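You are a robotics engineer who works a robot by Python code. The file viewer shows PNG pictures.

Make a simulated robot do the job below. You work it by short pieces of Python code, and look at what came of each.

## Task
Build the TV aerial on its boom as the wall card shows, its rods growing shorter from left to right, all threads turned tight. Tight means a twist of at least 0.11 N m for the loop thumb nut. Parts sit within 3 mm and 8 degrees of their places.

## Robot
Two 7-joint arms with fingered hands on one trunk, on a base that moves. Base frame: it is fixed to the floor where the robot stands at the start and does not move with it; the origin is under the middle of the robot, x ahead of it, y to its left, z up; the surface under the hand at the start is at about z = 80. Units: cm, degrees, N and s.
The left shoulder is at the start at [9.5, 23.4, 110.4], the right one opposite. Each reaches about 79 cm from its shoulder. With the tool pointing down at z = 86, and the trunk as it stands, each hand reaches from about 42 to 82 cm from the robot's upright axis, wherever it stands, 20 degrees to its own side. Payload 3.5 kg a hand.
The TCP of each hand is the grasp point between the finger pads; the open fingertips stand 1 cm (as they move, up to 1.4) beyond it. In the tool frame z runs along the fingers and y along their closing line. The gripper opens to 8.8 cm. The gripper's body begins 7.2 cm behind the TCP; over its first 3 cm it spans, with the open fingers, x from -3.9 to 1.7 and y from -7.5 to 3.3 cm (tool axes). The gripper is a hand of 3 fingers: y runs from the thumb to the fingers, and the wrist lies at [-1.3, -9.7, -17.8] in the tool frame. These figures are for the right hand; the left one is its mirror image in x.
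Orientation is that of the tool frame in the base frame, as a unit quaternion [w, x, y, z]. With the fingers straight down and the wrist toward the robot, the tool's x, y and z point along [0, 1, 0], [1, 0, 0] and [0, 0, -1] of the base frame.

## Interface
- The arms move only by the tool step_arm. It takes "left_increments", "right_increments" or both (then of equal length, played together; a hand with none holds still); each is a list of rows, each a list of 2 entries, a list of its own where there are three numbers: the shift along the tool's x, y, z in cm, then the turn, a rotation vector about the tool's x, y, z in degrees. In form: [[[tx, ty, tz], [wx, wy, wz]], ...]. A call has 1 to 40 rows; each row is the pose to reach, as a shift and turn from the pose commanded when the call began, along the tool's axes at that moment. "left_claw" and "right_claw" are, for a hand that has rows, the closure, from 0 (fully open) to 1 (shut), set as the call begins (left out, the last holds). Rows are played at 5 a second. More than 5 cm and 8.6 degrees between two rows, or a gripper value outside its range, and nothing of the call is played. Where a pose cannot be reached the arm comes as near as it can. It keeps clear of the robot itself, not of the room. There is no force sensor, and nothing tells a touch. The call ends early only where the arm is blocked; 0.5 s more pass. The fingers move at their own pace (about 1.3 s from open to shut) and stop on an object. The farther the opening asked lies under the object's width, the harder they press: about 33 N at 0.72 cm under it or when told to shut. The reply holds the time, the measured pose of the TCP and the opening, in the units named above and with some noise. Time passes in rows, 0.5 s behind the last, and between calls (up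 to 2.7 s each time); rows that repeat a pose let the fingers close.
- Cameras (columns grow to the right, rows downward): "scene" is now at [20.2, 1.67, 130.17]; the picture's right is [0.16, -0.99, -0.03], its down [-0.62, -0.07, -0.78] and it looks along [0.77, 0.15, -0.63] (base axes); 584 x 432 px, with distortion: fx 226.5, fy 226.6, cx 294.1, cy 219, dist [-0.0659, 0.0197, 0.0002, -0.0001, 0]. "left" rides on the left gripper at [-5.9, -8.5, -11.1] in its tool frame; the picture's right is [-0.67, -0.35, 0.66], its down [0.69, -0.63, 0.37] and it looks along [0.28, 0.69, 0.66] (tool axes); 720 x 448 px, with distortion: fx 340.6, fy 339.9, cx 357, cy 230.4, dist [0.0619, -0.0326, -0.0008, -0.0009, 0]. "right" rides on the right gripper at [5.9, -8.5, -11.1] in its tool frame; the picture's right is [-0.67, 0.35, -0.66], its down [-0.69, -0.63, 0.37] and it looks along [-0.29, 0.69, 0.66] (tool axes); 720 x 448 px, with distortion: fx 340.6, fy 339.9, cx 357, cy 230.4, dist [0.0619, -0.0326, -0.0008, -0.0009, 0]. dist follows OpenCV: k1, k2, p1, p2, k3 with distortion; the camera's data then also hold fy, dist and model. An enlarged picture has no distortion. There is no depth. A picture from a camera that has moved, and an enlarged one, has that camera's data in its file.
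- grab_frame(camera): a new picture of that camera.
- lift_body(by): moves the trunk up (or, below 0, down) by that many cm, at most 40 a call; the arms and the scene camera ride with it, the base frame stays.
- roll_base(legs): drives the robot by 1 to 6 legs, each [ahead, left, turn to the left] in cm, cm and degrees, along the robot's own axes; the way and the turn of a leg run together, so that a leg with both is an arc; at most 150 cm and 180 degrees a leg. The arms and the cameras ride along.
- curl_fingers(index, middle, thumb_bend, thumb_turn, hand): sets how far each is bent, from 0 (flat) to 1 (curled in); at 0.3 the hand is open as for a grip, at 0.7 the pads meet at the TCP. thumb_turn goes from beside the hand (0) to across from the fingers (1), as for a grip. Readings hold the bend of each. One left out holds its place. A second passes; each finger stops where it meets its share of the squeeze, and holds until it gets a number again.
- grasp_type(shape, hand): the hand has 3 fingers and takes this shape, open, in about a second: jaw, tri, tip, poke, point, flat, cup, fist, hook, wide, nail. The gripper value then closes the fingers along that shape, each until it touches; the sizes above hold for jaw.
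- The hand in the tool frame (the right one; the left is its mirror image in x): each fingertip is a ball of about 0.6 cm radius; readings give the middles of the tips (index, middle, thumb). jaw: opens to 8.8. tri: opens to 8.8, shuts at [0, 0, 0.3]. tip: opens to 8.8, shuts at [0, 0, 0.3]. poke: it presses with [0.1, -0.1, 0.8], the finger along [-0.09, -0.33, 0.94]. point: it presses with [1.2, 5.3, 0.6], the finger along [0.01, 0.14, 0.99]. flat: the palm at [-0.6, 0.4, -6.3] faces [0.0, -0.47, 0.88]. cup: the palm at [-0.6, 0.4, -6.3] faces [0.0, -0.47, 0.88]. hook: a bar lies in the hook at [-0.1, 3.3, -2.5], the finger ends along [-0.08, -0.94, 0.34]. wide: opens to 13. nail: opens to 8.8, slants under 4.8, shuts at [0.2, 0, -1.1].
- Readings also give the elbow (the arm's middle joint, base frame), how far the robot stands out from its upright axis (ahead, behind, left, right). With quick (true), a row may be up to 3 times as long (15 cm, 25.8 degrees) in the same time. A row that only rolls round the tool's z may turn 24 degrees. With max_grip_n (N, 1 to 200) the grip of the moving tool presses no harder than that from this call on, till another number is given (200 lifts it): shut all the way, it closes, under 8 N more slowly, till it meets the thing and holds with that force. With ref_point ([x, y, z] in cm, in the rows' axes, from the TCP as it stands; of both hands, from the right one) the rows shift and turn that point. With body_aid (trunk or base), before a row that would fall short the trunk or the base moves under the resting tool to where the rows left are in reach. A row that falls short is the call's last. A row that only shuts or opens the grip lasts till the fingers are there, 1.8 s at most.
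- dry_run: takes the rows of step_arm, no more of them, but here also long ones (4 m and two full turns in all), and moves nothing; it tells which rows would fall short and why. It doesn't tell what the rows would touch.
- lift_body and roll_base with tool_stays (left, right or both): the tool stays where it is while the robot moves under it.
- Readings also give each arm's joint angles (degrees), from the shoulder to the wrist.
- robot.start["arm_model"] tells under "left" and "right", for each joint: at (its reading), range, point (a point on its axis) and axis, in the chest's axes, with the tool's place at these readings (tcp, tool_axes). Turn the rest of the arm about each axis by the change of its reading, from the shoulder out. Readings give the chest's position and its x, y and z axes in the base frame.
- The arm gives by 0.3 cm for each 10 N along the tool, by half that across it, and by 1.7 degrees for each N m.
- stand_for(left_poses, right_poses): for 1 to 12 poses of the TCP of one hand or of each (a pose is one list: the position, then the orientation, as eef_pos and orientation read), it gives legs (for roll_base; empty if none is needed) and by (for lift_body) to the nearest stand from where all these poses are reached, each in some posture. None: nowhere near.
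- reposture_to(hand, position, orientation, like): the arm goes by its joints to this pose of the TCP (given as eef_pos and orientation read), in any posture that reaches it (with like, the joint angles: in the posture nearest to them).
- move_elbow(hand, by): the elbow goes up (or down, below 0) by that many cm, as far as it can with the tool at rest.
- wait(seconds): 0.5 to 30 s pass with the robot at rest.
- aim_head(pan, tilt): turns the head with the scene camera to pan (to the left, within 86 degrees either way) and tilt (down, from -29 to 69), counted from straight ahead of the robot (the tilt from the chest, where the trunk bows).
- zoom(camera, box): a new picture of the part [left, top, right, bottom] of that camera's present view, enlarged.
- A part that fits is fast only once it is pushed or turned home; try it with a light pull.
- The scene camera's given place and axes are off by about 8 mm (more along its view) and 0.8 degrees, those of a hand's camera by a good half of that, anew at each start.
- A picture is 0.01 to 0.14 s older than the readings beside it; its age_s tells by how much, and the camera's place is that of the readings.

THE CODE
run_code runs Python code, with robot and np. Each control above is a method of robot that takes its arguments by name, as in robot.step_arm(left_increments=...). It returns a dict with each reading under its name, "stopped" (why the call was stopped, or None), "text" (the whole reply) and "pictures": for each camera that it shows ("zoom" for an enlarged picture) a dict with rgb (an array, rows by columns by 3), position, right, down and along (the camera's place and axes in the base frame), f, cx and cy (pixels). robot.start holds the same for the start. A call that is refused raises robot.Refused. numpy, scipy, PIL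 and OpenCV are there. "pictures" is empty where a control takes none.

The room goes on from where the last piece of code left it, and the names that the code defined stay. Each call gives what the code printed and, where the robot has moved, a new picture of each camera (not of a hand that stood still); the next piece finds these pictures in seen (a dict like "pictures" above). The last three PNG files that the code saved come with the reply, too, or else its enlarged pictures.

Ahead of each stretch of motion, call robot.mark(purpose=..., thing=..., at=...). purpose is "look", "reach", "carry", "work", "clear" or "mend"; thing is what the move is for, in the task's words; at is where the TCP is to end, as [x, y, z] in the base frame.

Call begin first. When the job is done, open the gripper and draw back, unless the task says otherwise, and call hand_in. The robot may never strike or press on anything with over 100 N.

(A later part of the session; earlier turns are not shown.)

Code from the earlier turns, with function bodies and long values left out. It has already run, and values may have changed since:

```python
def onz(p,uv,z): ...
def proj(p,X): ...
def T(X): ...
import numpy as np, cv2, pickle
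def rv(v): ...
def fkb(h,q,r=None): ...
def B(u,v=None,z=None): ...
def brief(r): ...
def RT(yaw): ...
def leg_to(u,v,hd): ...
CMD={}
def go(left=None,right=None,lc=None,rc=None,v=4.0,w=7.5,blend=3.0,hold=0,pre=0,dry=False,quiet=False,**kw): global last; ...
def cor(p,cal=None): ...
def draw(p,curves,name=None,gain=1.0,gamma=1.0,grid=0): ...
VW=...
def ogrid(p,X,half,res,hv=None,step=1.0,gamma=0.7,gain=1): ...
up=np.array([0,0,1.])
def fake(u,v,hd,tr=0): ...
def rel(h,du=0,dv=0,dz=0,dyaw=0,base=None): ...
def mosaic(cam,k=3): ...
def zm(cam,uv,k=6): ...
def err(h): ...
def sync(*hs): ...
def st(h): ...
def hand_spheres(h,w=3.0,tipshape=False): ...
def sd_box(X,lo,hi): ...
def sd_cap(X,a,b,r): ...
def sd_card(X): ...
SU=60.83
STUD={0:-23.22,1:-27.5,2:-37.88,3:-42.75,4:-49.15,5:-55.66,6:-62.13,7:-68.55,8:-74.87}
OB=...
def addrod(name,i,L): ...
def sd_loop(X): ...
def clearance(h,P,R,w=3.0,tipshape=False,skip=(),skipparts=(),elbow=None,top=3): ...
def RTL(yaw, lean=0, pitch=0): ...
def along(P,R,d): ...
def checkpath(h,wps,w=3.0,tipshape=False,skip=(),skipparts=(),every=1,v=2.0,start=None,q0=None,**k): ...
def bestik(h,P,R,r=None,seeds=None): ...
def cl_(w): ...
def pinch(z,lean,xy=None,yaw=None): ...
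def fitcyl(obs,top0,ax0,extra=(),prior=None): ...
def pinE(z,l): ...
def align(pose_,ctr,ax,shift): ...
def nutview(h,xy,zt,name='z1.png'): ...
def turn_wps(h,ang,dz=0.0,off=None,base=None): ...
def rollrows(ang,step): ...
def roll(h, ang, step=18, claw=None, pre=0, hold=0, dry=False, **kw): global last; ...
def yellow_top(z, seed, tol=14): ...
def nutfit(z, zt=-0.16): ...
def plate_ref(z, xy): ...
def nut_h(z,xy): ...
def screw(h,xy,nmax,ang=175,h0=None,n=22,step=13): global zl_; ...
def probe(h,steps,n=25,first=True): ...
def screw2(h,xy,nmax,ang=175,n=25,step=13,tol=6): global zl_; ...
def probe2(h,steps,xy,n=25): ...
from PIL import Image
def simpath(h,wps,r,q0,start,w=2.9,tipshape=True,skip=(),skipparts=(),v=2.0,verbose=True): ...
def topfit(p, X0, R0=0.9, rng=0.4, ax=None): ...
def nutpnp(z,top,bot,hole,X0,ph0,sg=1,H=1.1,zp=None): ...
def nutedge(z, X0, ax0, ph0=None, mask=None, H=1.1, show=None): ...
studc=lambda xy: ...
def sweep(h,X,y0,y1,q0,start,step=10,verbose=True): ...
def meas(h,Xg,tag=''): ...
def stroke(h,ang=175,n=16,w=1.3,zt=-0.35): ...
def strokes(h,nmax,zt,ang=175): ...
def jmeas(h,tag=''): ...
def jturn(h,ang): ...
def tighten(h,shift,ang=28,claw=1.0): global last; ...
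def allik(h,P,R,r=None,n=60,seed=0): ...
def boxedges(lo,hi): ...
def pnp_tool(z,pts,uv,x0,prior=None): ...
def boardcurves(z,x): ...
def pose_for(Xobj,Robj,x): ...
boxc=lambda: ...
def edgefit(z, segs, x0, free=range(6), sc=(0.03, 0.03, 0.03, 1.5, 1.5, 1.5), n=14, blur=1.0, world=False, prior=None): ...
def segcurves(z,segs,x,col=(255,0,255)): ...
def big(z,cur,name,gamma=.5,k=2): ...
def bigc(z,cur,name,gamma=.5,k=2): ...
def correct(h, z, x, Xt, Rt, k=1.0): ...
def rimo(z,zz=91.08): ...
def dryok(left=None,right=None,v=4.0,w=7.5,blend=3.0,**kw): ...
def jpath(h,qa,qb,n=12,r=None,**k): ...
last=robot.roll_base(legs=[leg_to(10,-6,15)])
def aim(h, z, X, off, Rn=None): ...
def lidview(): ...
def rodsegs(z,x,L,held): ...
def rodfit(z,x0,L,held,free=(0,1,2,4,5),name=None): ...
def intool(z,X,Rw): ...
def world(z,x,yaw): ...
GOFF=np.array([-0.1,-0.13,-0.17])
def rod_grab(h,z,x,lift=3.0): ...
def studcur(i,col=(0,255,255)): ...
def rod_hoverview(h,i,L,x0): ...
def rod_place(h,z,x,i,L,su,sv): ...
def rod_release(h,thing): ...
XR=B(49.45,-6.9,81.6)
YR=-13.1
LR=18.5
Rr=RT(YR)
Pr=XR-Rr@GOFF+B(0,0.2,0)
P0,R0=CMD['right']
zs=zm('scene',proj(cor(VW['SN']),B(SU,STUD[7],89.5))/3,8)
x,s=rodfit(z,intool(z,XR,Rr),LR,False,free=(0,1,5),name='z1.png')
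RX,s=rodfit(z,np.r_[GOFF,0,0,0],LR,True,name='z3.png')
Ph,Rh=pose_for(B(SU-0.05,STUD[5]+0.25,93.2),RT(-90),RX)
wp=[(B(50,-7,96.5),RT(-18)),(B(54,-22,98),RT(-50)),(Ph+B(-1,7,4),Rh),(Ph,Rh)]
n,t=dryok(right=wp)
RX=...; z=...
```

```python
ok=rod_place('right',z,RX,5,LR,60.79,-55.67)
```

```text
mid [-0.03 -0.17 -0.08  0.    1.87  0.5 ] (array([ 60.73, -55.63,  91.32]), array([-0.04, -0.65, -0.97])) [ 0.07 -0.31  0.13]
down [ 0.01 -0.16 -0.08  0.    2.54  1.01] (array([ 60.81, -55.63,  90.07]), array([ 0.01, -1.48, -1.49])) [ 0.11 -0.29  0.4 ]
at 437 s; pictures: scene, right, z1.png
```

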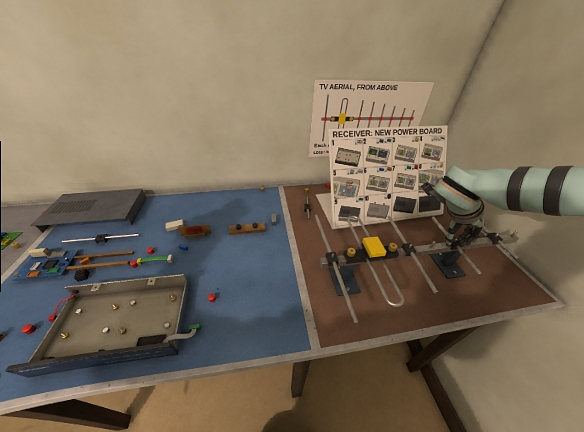

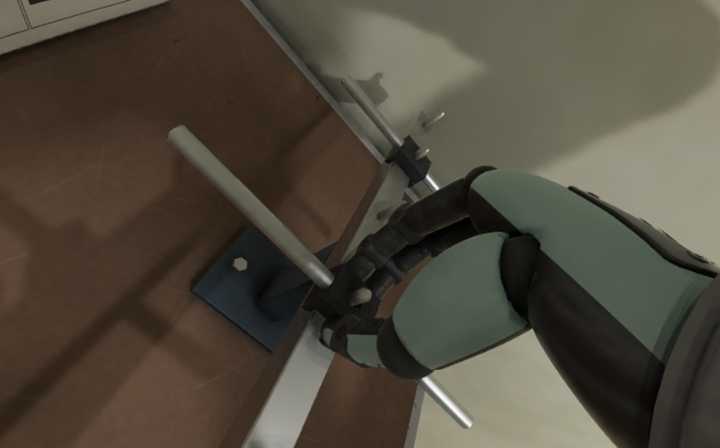

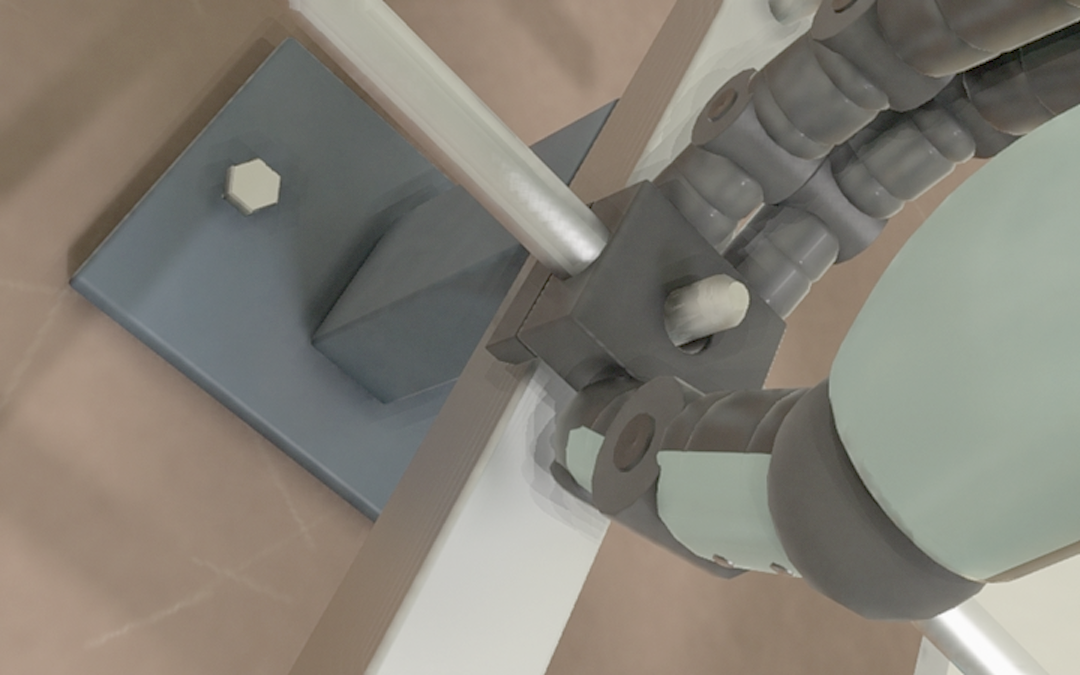

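```python
addrod('rod5',5,18.5); OB.pop('rodb',None)
rod_release('right','18.5 cm rod'); P0,R0=CMD['right']
go(right=[(P0+up*7,R0),(B(54,-36,101),RT(-45))],rc=cl_(3.3),pre=2,v=3.5,blend=2.5,quiet=True)
zs=zm('scene',proj(cor(VW['SN']),B(SU,STUD[6],89.5))/3,6); Image.fromarray(draw(zs,[],gamma=.6)).save('z2.png')
print('G',T(onz(cor(VW['SN']),(90,634),81.0)),'F',T(onz(cor(VW['SN']),(985,552),81.2)),'A',T(onz(cor(VW['SN']),(633,892),81.2)),'D',T(onz(cor(VW['SN']),(44,998),81.2)))
OB['cover']=lambda X:sd_box(X,(86.5,33,80),(103,60,84.8))
qr=np.array(last['right_joint angles'])
for stand in [(20,27,20,0),(19,25,25,0),(20,30,17,0)]:
    r3=fake(*stand); S=fkb('right',qr,r3)[:2]; print(stand,T(S[0]))
    RF=RTL(0,0,-5); XF=B(83.3,39.55,81.45)
    q=simpath('right',[(XF+B(-5,-6,13),RF),(XF+up*6,RF),(XF,RF)],r3,qr,S,tipshape=False,skip=('table','misc'))
    RS=RTL(-90,0,-5)
    q=simpath('right',[(XF+up*10,RF),(B(68,5,98),RT(-40)),(B(60.82,-45,98),RS),(B(60.82,-49.15,90),RS)],r3,q,(XF,RF),tipshape=False,skip=('table','misc'))
    q=simpath('right',[(B(60.82,-49.15,98),RS),(B(66,0,98),RT(-30)),(B(57.5,42.9,92),RT(20)),(B(57.5,42.9,81),RT(20))],r3,q,(B(60.82,-49.15,90),RS),skip=('table','misc'))
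    q=simpath('right',[(B(57.5,42.9,95),RT(20)),(B(66,0,98),RT(-30)),(B(60.82,-42.75,97),RT(-70)),(B(60.82,-42.75,91),RT(-70))],r3,q,(B(57.5,42.9,81),RT(20)),skip=('table','misc'))
```

```text
G [98.53 64.37 81.  ] F [102.74 -35.16  81.2 ] A [59.72  5.01 81.2 ] D [57.54 42.36 81.2 ]
(20, 27, 20, 0) [ 65.9    0.22 101.42]
right short 0.0 margin 9 q [105.0, 11.0, -105.0, 57.0, -137.0, 67.0, -106.0] elb [ 60.  15. 110.] [(-0.64, 'cover', 'index', 28)]
right short 0.0 margin 3 q [120.0, 110.0, -144.0, 71.0, -126.0, 64.0, -107.0] elb [ 37. -24. 118.] [(-0.52, 'cover', 'index', 0), (0.05, 'boom', 'thumbtip', 55), (0.59, 'studs', 'indextip', 53), (1.84, 'rodd', 'thumbtip', 55), (2.42, 'rod5', 'middletip', 55)]
right short 0.1 margin 3 q [135.0, 2.0, -119.0, 105.0, -135.0, 58.0, -60.0] elb [ 53.  22. 122.] [(0.59, 'boom', 'thumbtip', 0), (1.07, 'studs', 'thumbtip', 0), (2.18, 'rodd', 'thumbtip', 0), (2.38, 'chassis', 'thenar', 57), (2.66, 'rod5', 'indextip', 0)]
right short 0.0 margin 3 q [158.0, 138.0, -143.0, 86.0, -156.0, 87.0, -144.0] elb [ 29. -25. 108.] [(0.53, 'rodd', 'indextip', 55), (1.1, 'studs', 'thumbtip', 55), (1.2, 'boom', 'indextip', 55), (1.2, 'nutB', 'thumbtip', 55), (1.35, 'loop', 'thumbtip', 55), (2.6, 'chassis', 'thenar', 0)]
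(19, 25, 25, 0) [ 67.06   2.32 101.42]
right short 0.0 margin 9 q [105.0, 14.0, -105.0, 58.0, -137.0, 68.0, -105.0] elb [ 60.  15. 110.] [(-0.64, 'cover', 'index', 27)]
right short 0.0 margin 3 q [132.0, 123.0, -144.0, 75.0, -141.0, 75.0, -113.0] elb [ 35. -26. 115.] [(-0.52, 'cover', 'index', 0), (0.05, 'boom', 'thumbtip', 55), (0.59, 'studs', 'indextip', 53), (1.84, 'rodd', 'thumbtip', 55), (2.42, 'rod5', 'middletip', 55)]
right short 1.2 margin 3 q [136.0, 2.0, -123.0, 104.0, -131.0, 55.0, -58.0] elb [ 52.  23. 123.] [(0.59, 'boom', 'thumbtip', 0), (1.07, 'studs', 'thumbtip', 0), (2.18, 'rodd', 'thumbtip', 0), (2.38, 'chassis', 'thenar', 57), (2.66, 'rod5', 'indextip', 0)]
right short 1.0 margin 3 q [150.0, 144.0, -133.0, 91.0, -160.0, 91.0, -146.0] elb [ 29. -26. 107.] [(0.53, 'rodd', 'indextip', 55), (1.1, 'studs', 'thumbtip', 55), (1.2, 'boom', 'indextip', 55), (1.2, 'nutB', 'thumbtip', 55), (1.35, 'loop', 'thumbtip', 55), (2.6, 'chassis', 'thenar', 0)]
(20, 30, 17, 0) [ 64.44   0.86 101.42]
right short 0.0 margin 9 q [106.0, 12.0, -105.0, 60.0, -137.0, 65.0, -106.0] elb [ 59.  15. 110.] [(-0.64, 'cover', 'index', 28)]
right short 0.0 margin 3 q [111.0, 99.0, -144.0, 60.0, -109.0, 55.0, -111.0] elb [ 39. -21. 118.] [(-0.52, 'cover', 'index', 0), (0.05, 'boom', 'thumbtip', 55), (0.59, 'studs', 'indextip', 53), (1.84, 'rodd', 'thumbtip', 55), (2.42, 'rod5', 'middletip', 55)]
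right short 0.1 margin 3 q [123.0, 9.0, -111.0, 110.0, -147.0, 73.0, -74.0] elb [ 57.  19. 118.] [(0.59, 'boom', 'thumbtip', 0), (1.07, 'studs', 'thumbtip', 0), (2.18, 'rodd', 'thumbtip', 0), (2.38, 'chassis', 'thenar', 57), (2.66, 'rod5', 'indextip', 0)]
right short 0.0 margin 3 q [133.0, 117.0, -144.0, 79.0, -126.0, 62.0, -128.0] elb [ 31. -23. 117.] [(0.53, 'rodd', 'indextip', 55), (1.1, 'studs', 'thumbtip', 55), (1.2, 'boom', 'indextip', 55), (1.2, 'nutB', 'thumbtip', 55), (1.35, 'loop', 'thumbtip', 55), (2.6, 'chassis', 'thenar', 0)]
at 440 s; pictures: scene, right, z2.png
```

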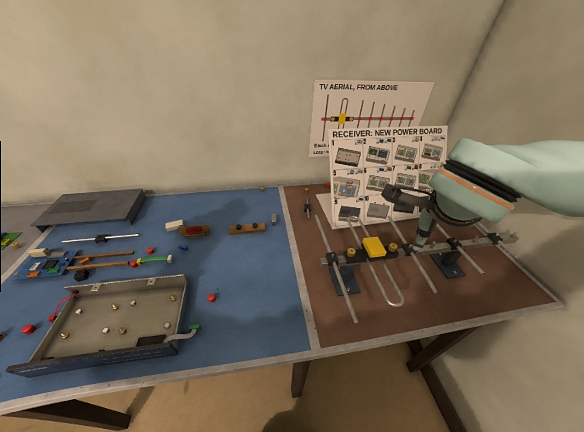

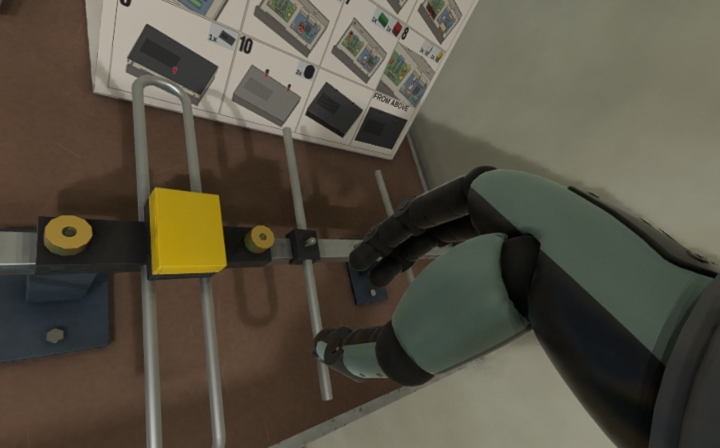

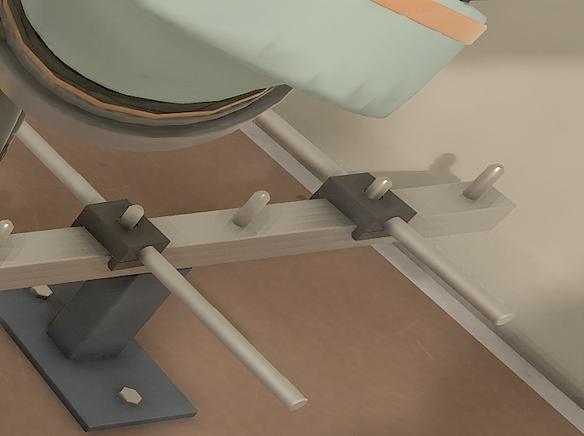

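```python
OB['cover']=lambda X:sd_box(X,(89.2,33.3,80),(104,60,83.2))
robot.mark(purpose='reach',thing='21 cm rod',at=[float(v) for v in B(83.3,39.55,81.45)])
last=robot.roll_base(legs=[leg_to(19.5,29,17)]); sync(); brief(last)
last=robot.aim_head(pan=25,tilt=30)
VW['SO']=mosaic('scene'); Image.fromarray(draw(VW['SO'],[],gamma=.7,grid=100)).save('z2.png')
VW['LO']=mosaic('left')
```

```text
t=442.7 stop=None
 left: T=[ 63.28  69.77 103.34] rot=[-0.1 -0.1  2.2] w=1.81 q=[113, 118, -90, 125, 109, -71, 54] elb=[ 27.  81. 119.]
 right: T=[ 64.28  -0.45 100.95] rot=[  0.   -0.2 -43.6] w=3.27 q=[142, 91, -119, 136, -137, 106, -102] elb=[ 41. -18. 125.]
 base T=[19.8  29.17] hd=16.7 chest=[ 23.3   28.86 109.38] cx=[0.937, 0.2807, -0.2079] travel=[-17.4, 28.0] out=[48.3, 26.2, 59.4, 55.2]
at 444 s; pictures: scene, right, left, z2.png
```

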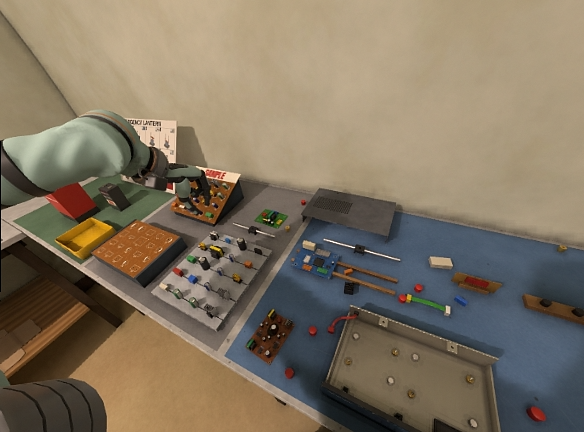

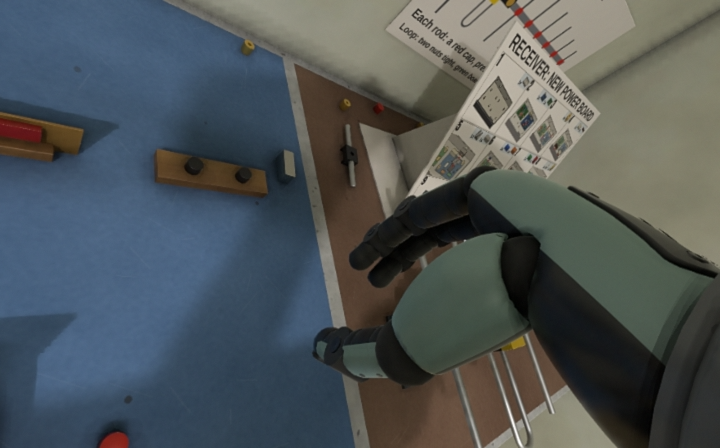

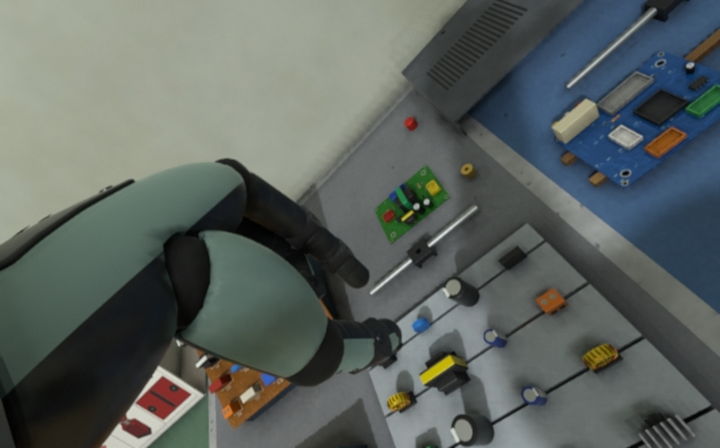

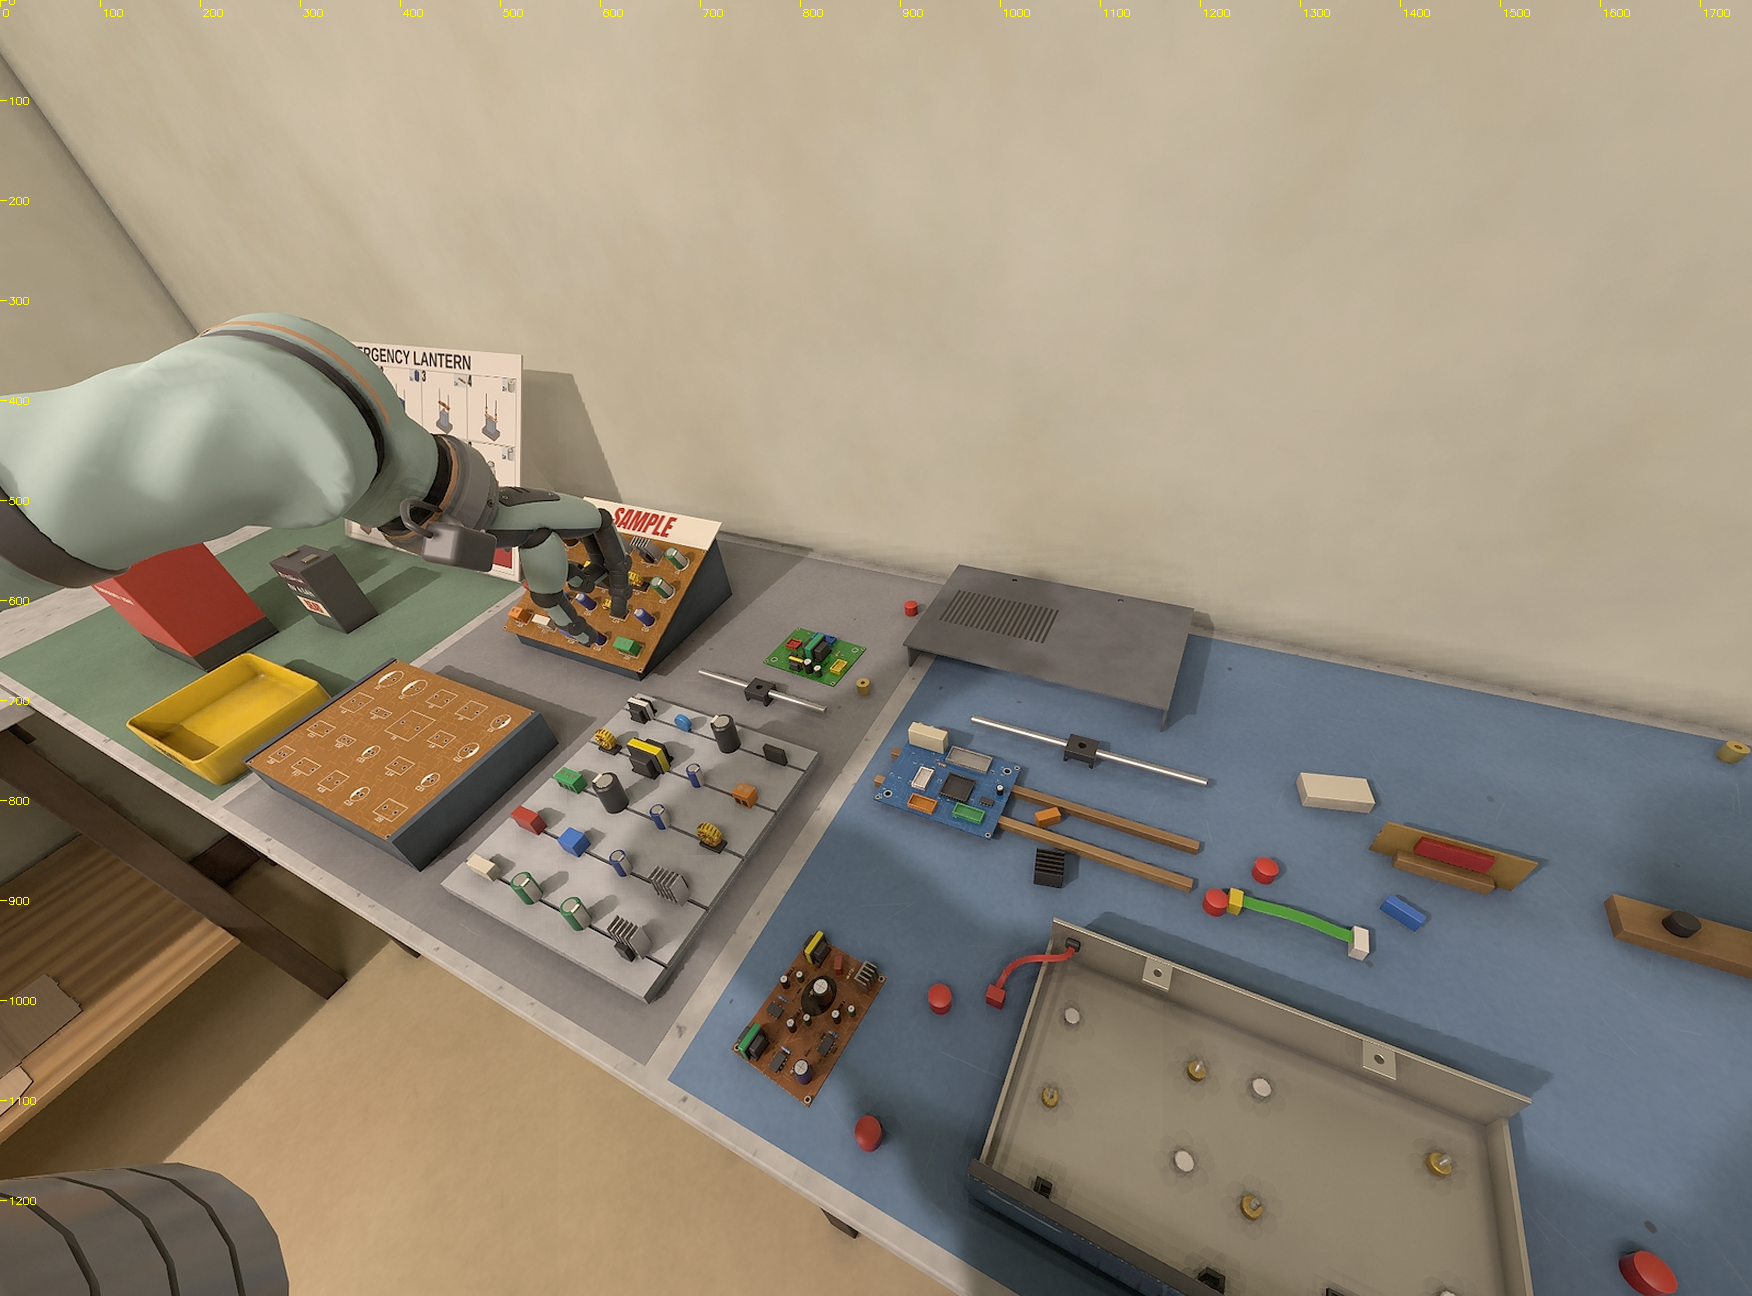

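```python
VW['RS']=mosaic('right')
XR=B(83.4,39.46,81.6); YR=0; LR=21; Rr=RT(YR); Pr=XR-Rr@GOFF+B(-0.1,0.2,0)
wp=[(Pr+B(-5,-8,14),RT(-8)),(Pr+up*7,Rr),(Pr+up*2.1,Rr)]
n,t=dryok(right=wp+[(Pr,Rr)]); print(t); simpath('right',wp+[(Pr,Rr)],last,last['right_joint angles'],CMD['right'],w=3.4,tipshape=False,skip=('table','misc'))
if t.startswith('every'):
    go(right=wp)
    z=zm('right',(315,300),2.5)
    x,s=rodfit(z,intool(z,XR,Rr),LR,False,free=(0,1,5),name='z1.png'); print(x,s,world(z,x,YR))
```

```text
every row is in reach
right short 0.0 margin 10 q [105.0, 8.0, -102.0, 50.0, -128.0, 65.0, -117.0] elb [ 58.  16. 109.] [(1.64, 'cover', 'index', 29)]
t=448.0 stop=None
 left: T=[ 63.3   70.11 103.15] rot=[-0.1 -0.2  2.2] w=1.81 q=[113, 118, -90, 125, 109, -71, 55] elb=[ 27.  82. 119.]
 right: T=[83.68 39.79 83.5 ] rot=[-0.2 -0.1  0.1] w=3.27 q=[108, 10, -102, 54, -127, 67, -117] elb=[ 59.  16. 111.]
 base T=[19.81 29.14] hd=16.7 chest=[ 23.54  29.28 109.26] cx=[0.9369, 0.2798, -0.2096] travel=[-17.4, 28.0] out=[69.3, 26.2, 59.8, 30.6]
  err right [ 0.25  0.03 -0.03] [-0.23 -0.11  0.11]
[-0.06 -0.29  1.77 -0.25  0.24  0.06] 8.26102866315518 (array([83.24, 39.72, 81.6 ]), array([0. , 0. , 0.1]))
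at 448 s; pictures: scene, right, z1.png
```

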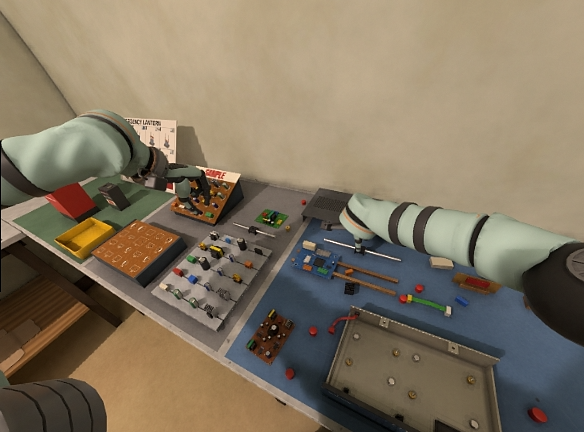

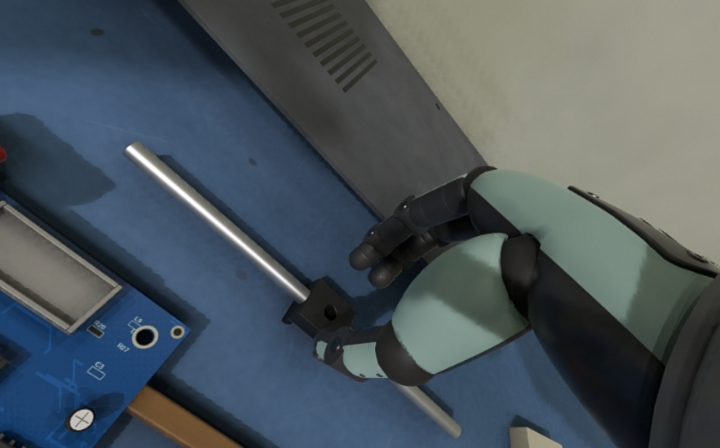

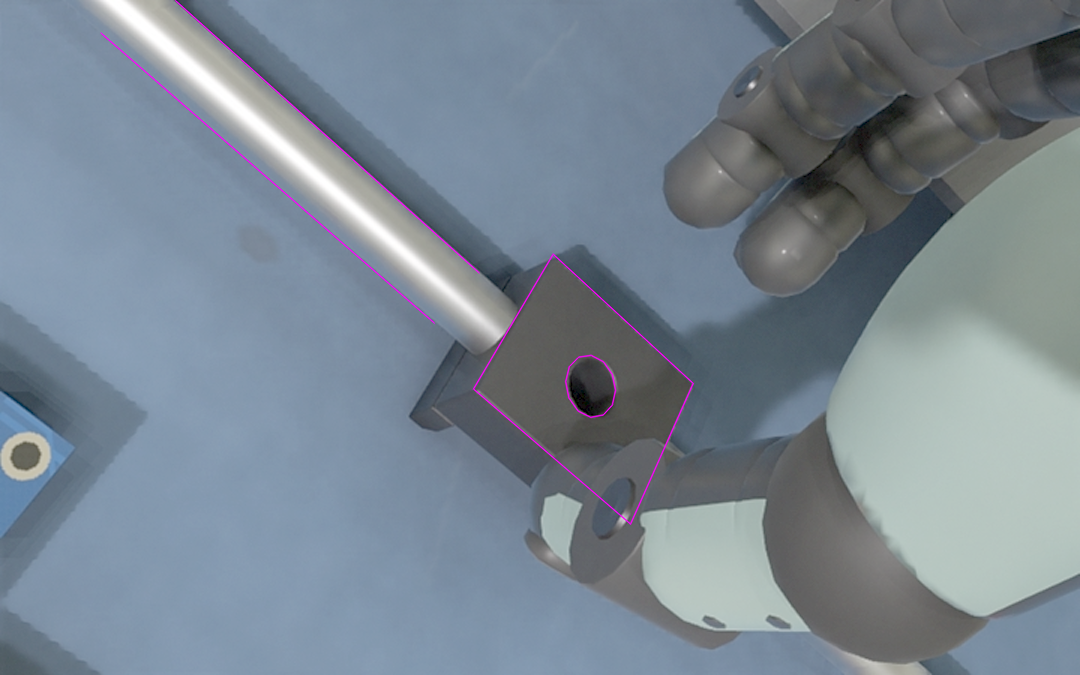

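```python
rod_grab('right',z,x)
robot.mark(purpose='carry',thing='21 cm rod',at=[float(v) for v in B(SU,STUD[4],89.75)])
z=zm('right',(315,300),2.5); RX,s=rodfit(z,np.r_[GOFF,0,0,0],LR,True,name='z3.png'); print(RX,s)
Ph,Rh=pose_for(B(SU-0.1,STUD[4]+0.3,93.2),RT(-90),RX)
wp=[(B(82.5,38,93),RT(-2)),(B(72,2,98),RT(-42)),(Ph+B(0.5,9,4.5),Rh),(Ph,Rh)]
n,t=dryok(right=wp+[(Ph-up*3.5,Rh)]); print(t); simpath('right',wp,last,last['right_joint angles'],CMD['right'],w=2.2,tipshape=False,skip=('table','misc'))
if s>7 and t.startswith('every') and abs(RX[5])<8:
    go(right=wp)
    z,RX=rod_hoverview('right',4,LR,RX)
```

```text
[[0.5, 1.34, 0.29], [-0.97, 1.55, 0.27], [0.0, -1.49, 0.22]] 1.85
[-0.22  0.06  0.01  0.    0.16 -1.83] 6.8917531082381895
every row is in reach
right short 0.0 margin 7 q [116.0, 100.0, -140.0, 57.0, -107.0, 65.0, -122.0] elb [ 38. -22. 119.] [(1.64, 'studs', 'indextip', 51)]
at 452 s; pictures: scene, right, z3.png
```

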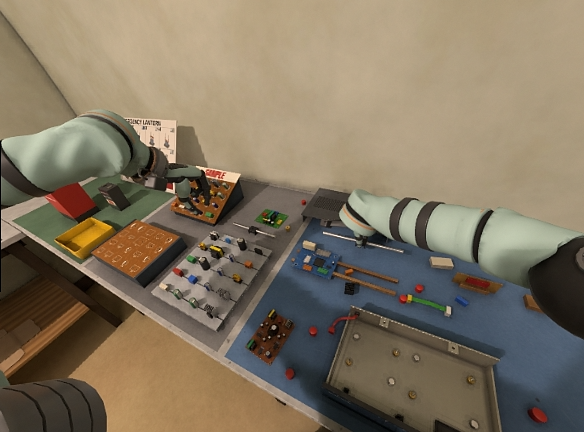

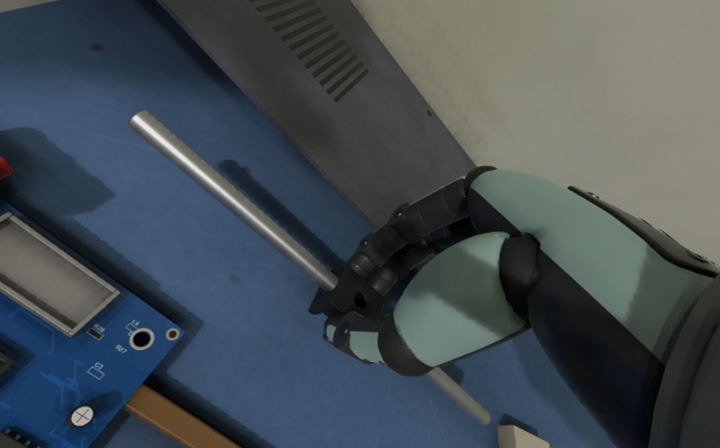

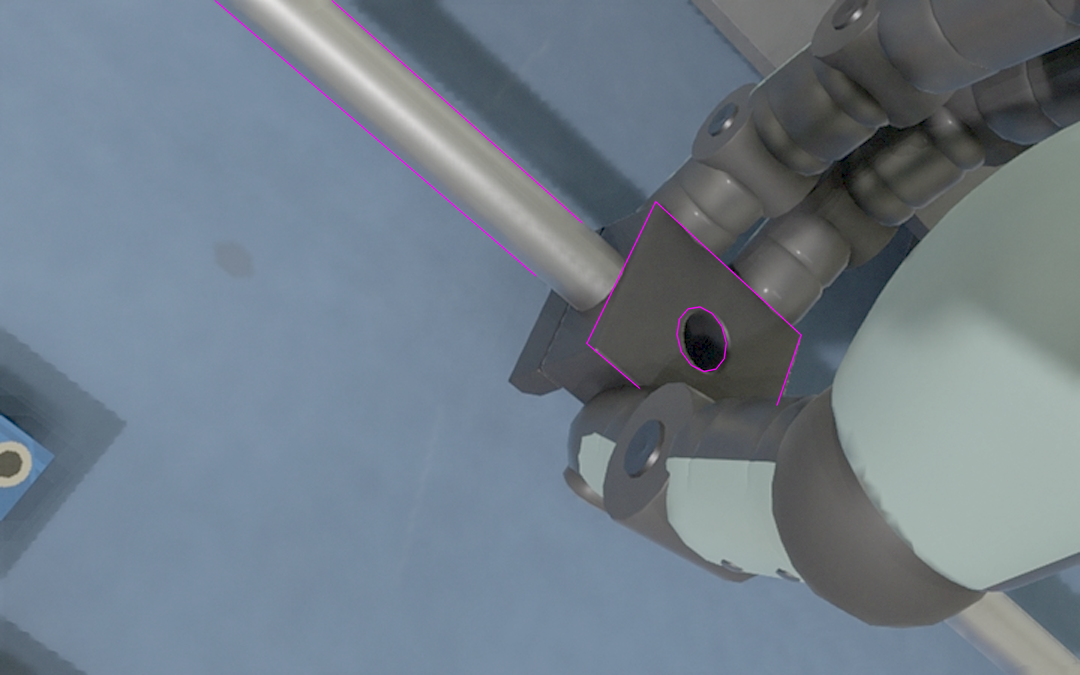

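```python
last=robot.aim_head(pan=-30,tilt=30)
go(right=wp)
z,RX=rod_hoverview('right',4,LR,RX)
```

```text
t=459.5 stop=None
 left: T=[ 63.42  69.72 103.41] rot=[-0.1 -0.1  2.2] w=1.81 q=[113, 118, -90, 125, 109, -71, 54] elb=[ 27.  82. 119.]
 right: T=[ 60.97 -48.86  93.49] rot=[ -0.2  -0.2 -91.8] w=1.89 q=[109, 104, -128, 60, -115, 69, -123] elb=[ 37. -22. 118.]
 base T=[19.81 29.14] hd=16.7 chest=[ 23.39  29.06 109.4 ] cx=[0.9368, 0.2803, -0.2094] travel=[-17.4, 28.0] out=[48.4, 26.2, 59.5, 83.8]
  err right [ 0.02 -0.06  0.28] [-0.19 -0.18  0.05]
[-0.23  0.05 -0.01  0.    1.87 -0.97] 10.2 (array([ 60.75, -48.83,  93.33]), array([ 0.26, -1.82, -0.82])) [0.03 0.01 0.1 ]
at 459 s; pictures: scene, right, z1.png, z2.png
```

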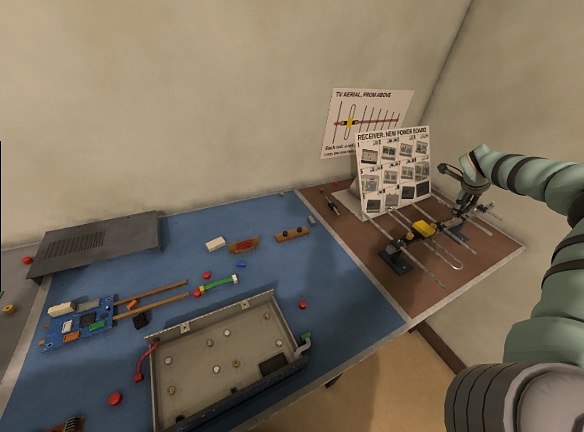

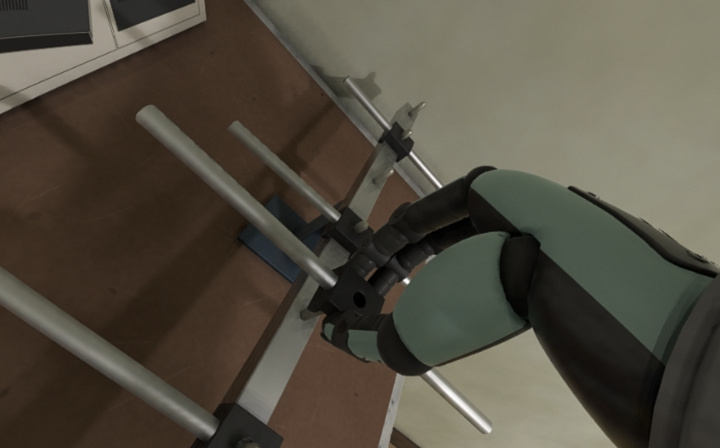

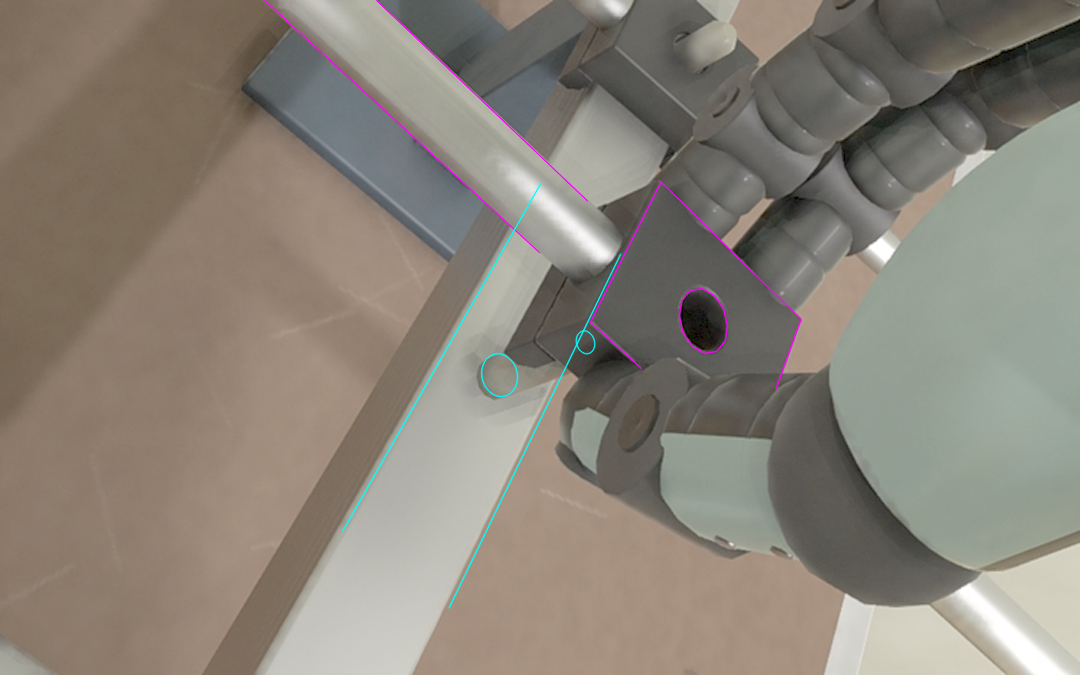

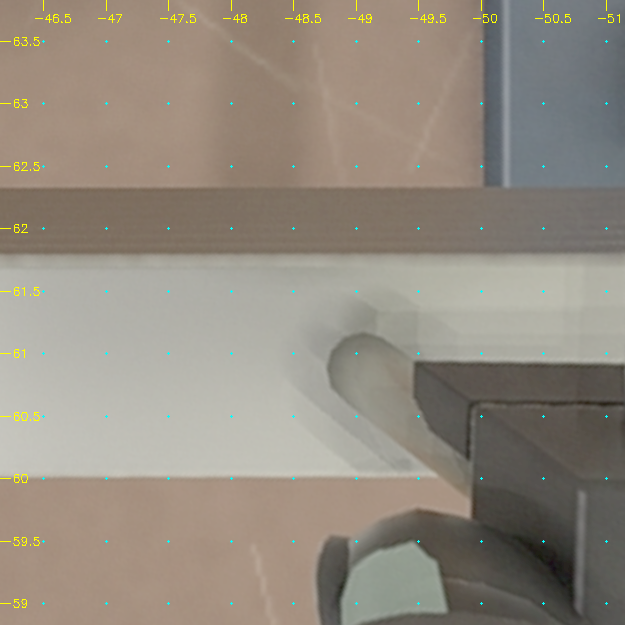

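```python
ok=rod_place('right',z,RX,4,LR,60.88,-49.05)
c=cor(VW['SO'])
for n,uv in [('D',(940,994)),('E',(868,1128)),('B',(1266,867)),('C',(1216,898)),('G',(911,606)),('g',(760,688))]: print(n,T(onz(c,uv,81.3 if n!='g' else 81.6)))
Image.fromarray(ogrid(c,B(54,43,81.3),9,0.03,hv=9,step=1)).save('z2.png')
```

```text
mid [-0.25  0.17 -0.01  0.   -0.21 -0.23] (array([ 60.94, -49.27,  91.55]), array([-0.36,  2.02, -0.93])) [ 0.11 -0.09  0.31]
down [-0.2   0.09 -0.02  0.   -0.37 -2.19] (array([ 60.78, -49.14,  89.87]), array([-0.57,  2.06,  0.98])) [-0.1  -0.04  0.38]
D [57.52 42.92 81.3 ]
E [48.35 43.84 81.3 ]
B [76.48 23.84 81.3 ]
C [72.34 26.9  81.3 ]
G [97.88 63.67 81.3 ]
g [78.84 72.68 81.6 ]
at 462 s; pictures: scene, right, z1.png, z2.png
```

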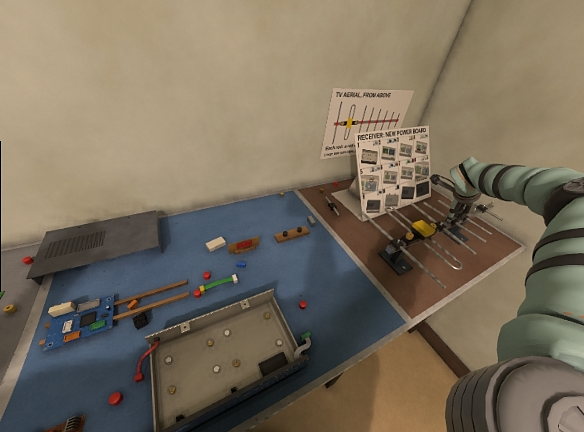

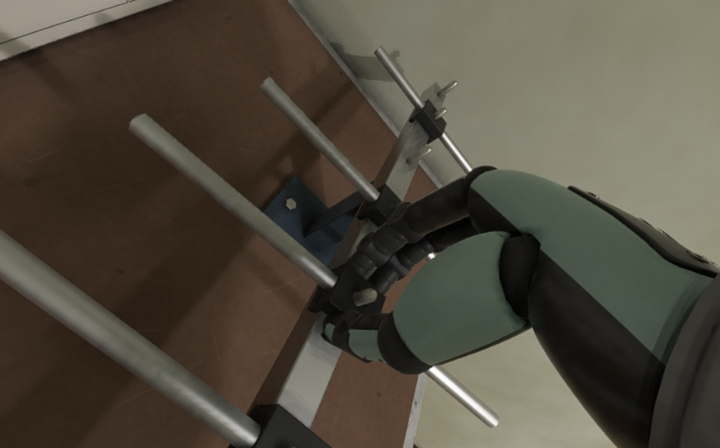

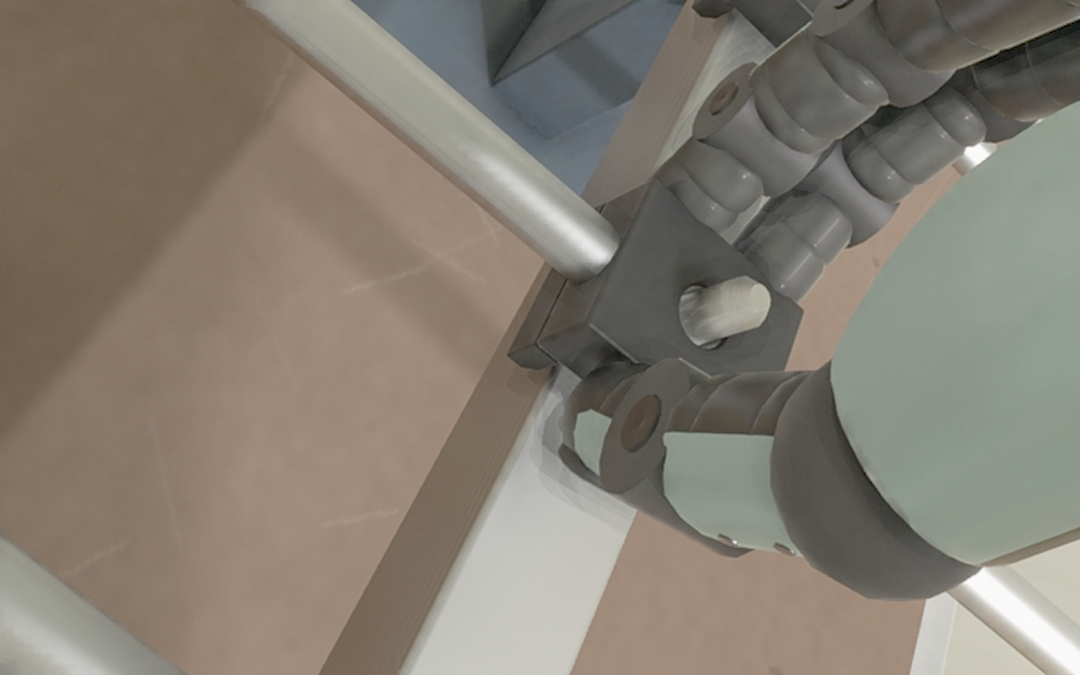

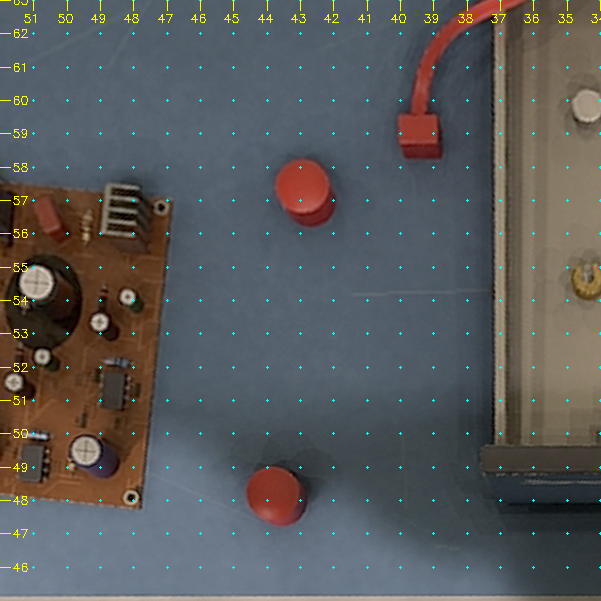

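```python
addrod('rod4',4,21)
OB['pcb']=lambda X:sd_box(X,(47.8,47,80),(57.6,57,82.3)); OB['plug']=lambda X:sd_box(X,(58.3,38.7,80),(62,40.1,81.6)); OB['frontpanel']=lambda X:sd_box(X,(48.3,9,80),(49.6,37.6,84))
rod_release('right','21 cm rod'); P0,R0=CMD['right']
go(right=[(P0+up*6.5,R0),(P0+B(3,12,8),RT(-75))],rc=cl_(3.3),pre=2,v=3.5,blend=2.5,quiet=True)
XC=B(57.4,42.95,81.25); YC=30
COFF=np.array([0.0,-0.1,-0.08])
Pc=XC-RT(YC)@COFF
robot.mark(purpose='reach',thing='red cap',at=[float(v) for v in Pc])
last=robot.grasp_type(shape='tip',hand='right')
wp=[(B(70,0,97),RT(-30)),(Pc+B(1,-5,11),RT(YC-5)),(Pc+up*6,RT(YC)),(Pc+up*1.9,RT(YC))]
n,t=dryok(right=wp+[(Pc,RT(YC))]); print(t); simpath('right',wp+[(Pc,RT(YC))],last,last['right_joint angles'],CMD['right'],w=2.9,skip=('table','misc'))
if t.startswith('every'):
    go(right=wp,rc=cl_(2.8))
    z=zm('right',(325,312),5); big(z,[],'z1.png',gamma=.7)
    Image.fromarray(ogrid(cor(z),XC,1.8,0.006,step=.5)).save('z2.png')
```

```text
every row is in reach
right short 0.0 margin 8 q [111.0, 14.0, -102.0, 109.0, -156.0, 77.0, -94.0] elb [ 59.  14. 113.] [(2.07, 'chassis', 'thenar', 47), (2.48, 'pcb', 'index', 47), (2.58, 'plug', 'thumbtip', 46)]
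t=472.6 stop=None
 left: T=[ 63.36  70.   103.11] rot=[-0.1 -0.2  2.2] w=1.81 q=[113, 118, -90, 125, 109, -71, 55] elb=[ 27.  82. 119.]
 right: T=[57.67 42.96 83.09] rot=[-0.2 -0.  29.8] w=2.71 q=[114, 16, -100, 112, -153, 78, -95] elb=[ 59.  14. 115.]
 base T=[19.81 29.14] hd=16.7 chest=[ 23.4   29.31 109.34] cx=[0.9371, 0.2799, -0.2088] travel=[-17.4, 28.0] out=[48.4, 26.2, 59.8, 30.2]
  err right [ 0.19 -0.04  0.02] [-0.15 -0.06 -0.18]
at 473 s; pictures: scene, right, z1.png, z2.png
```

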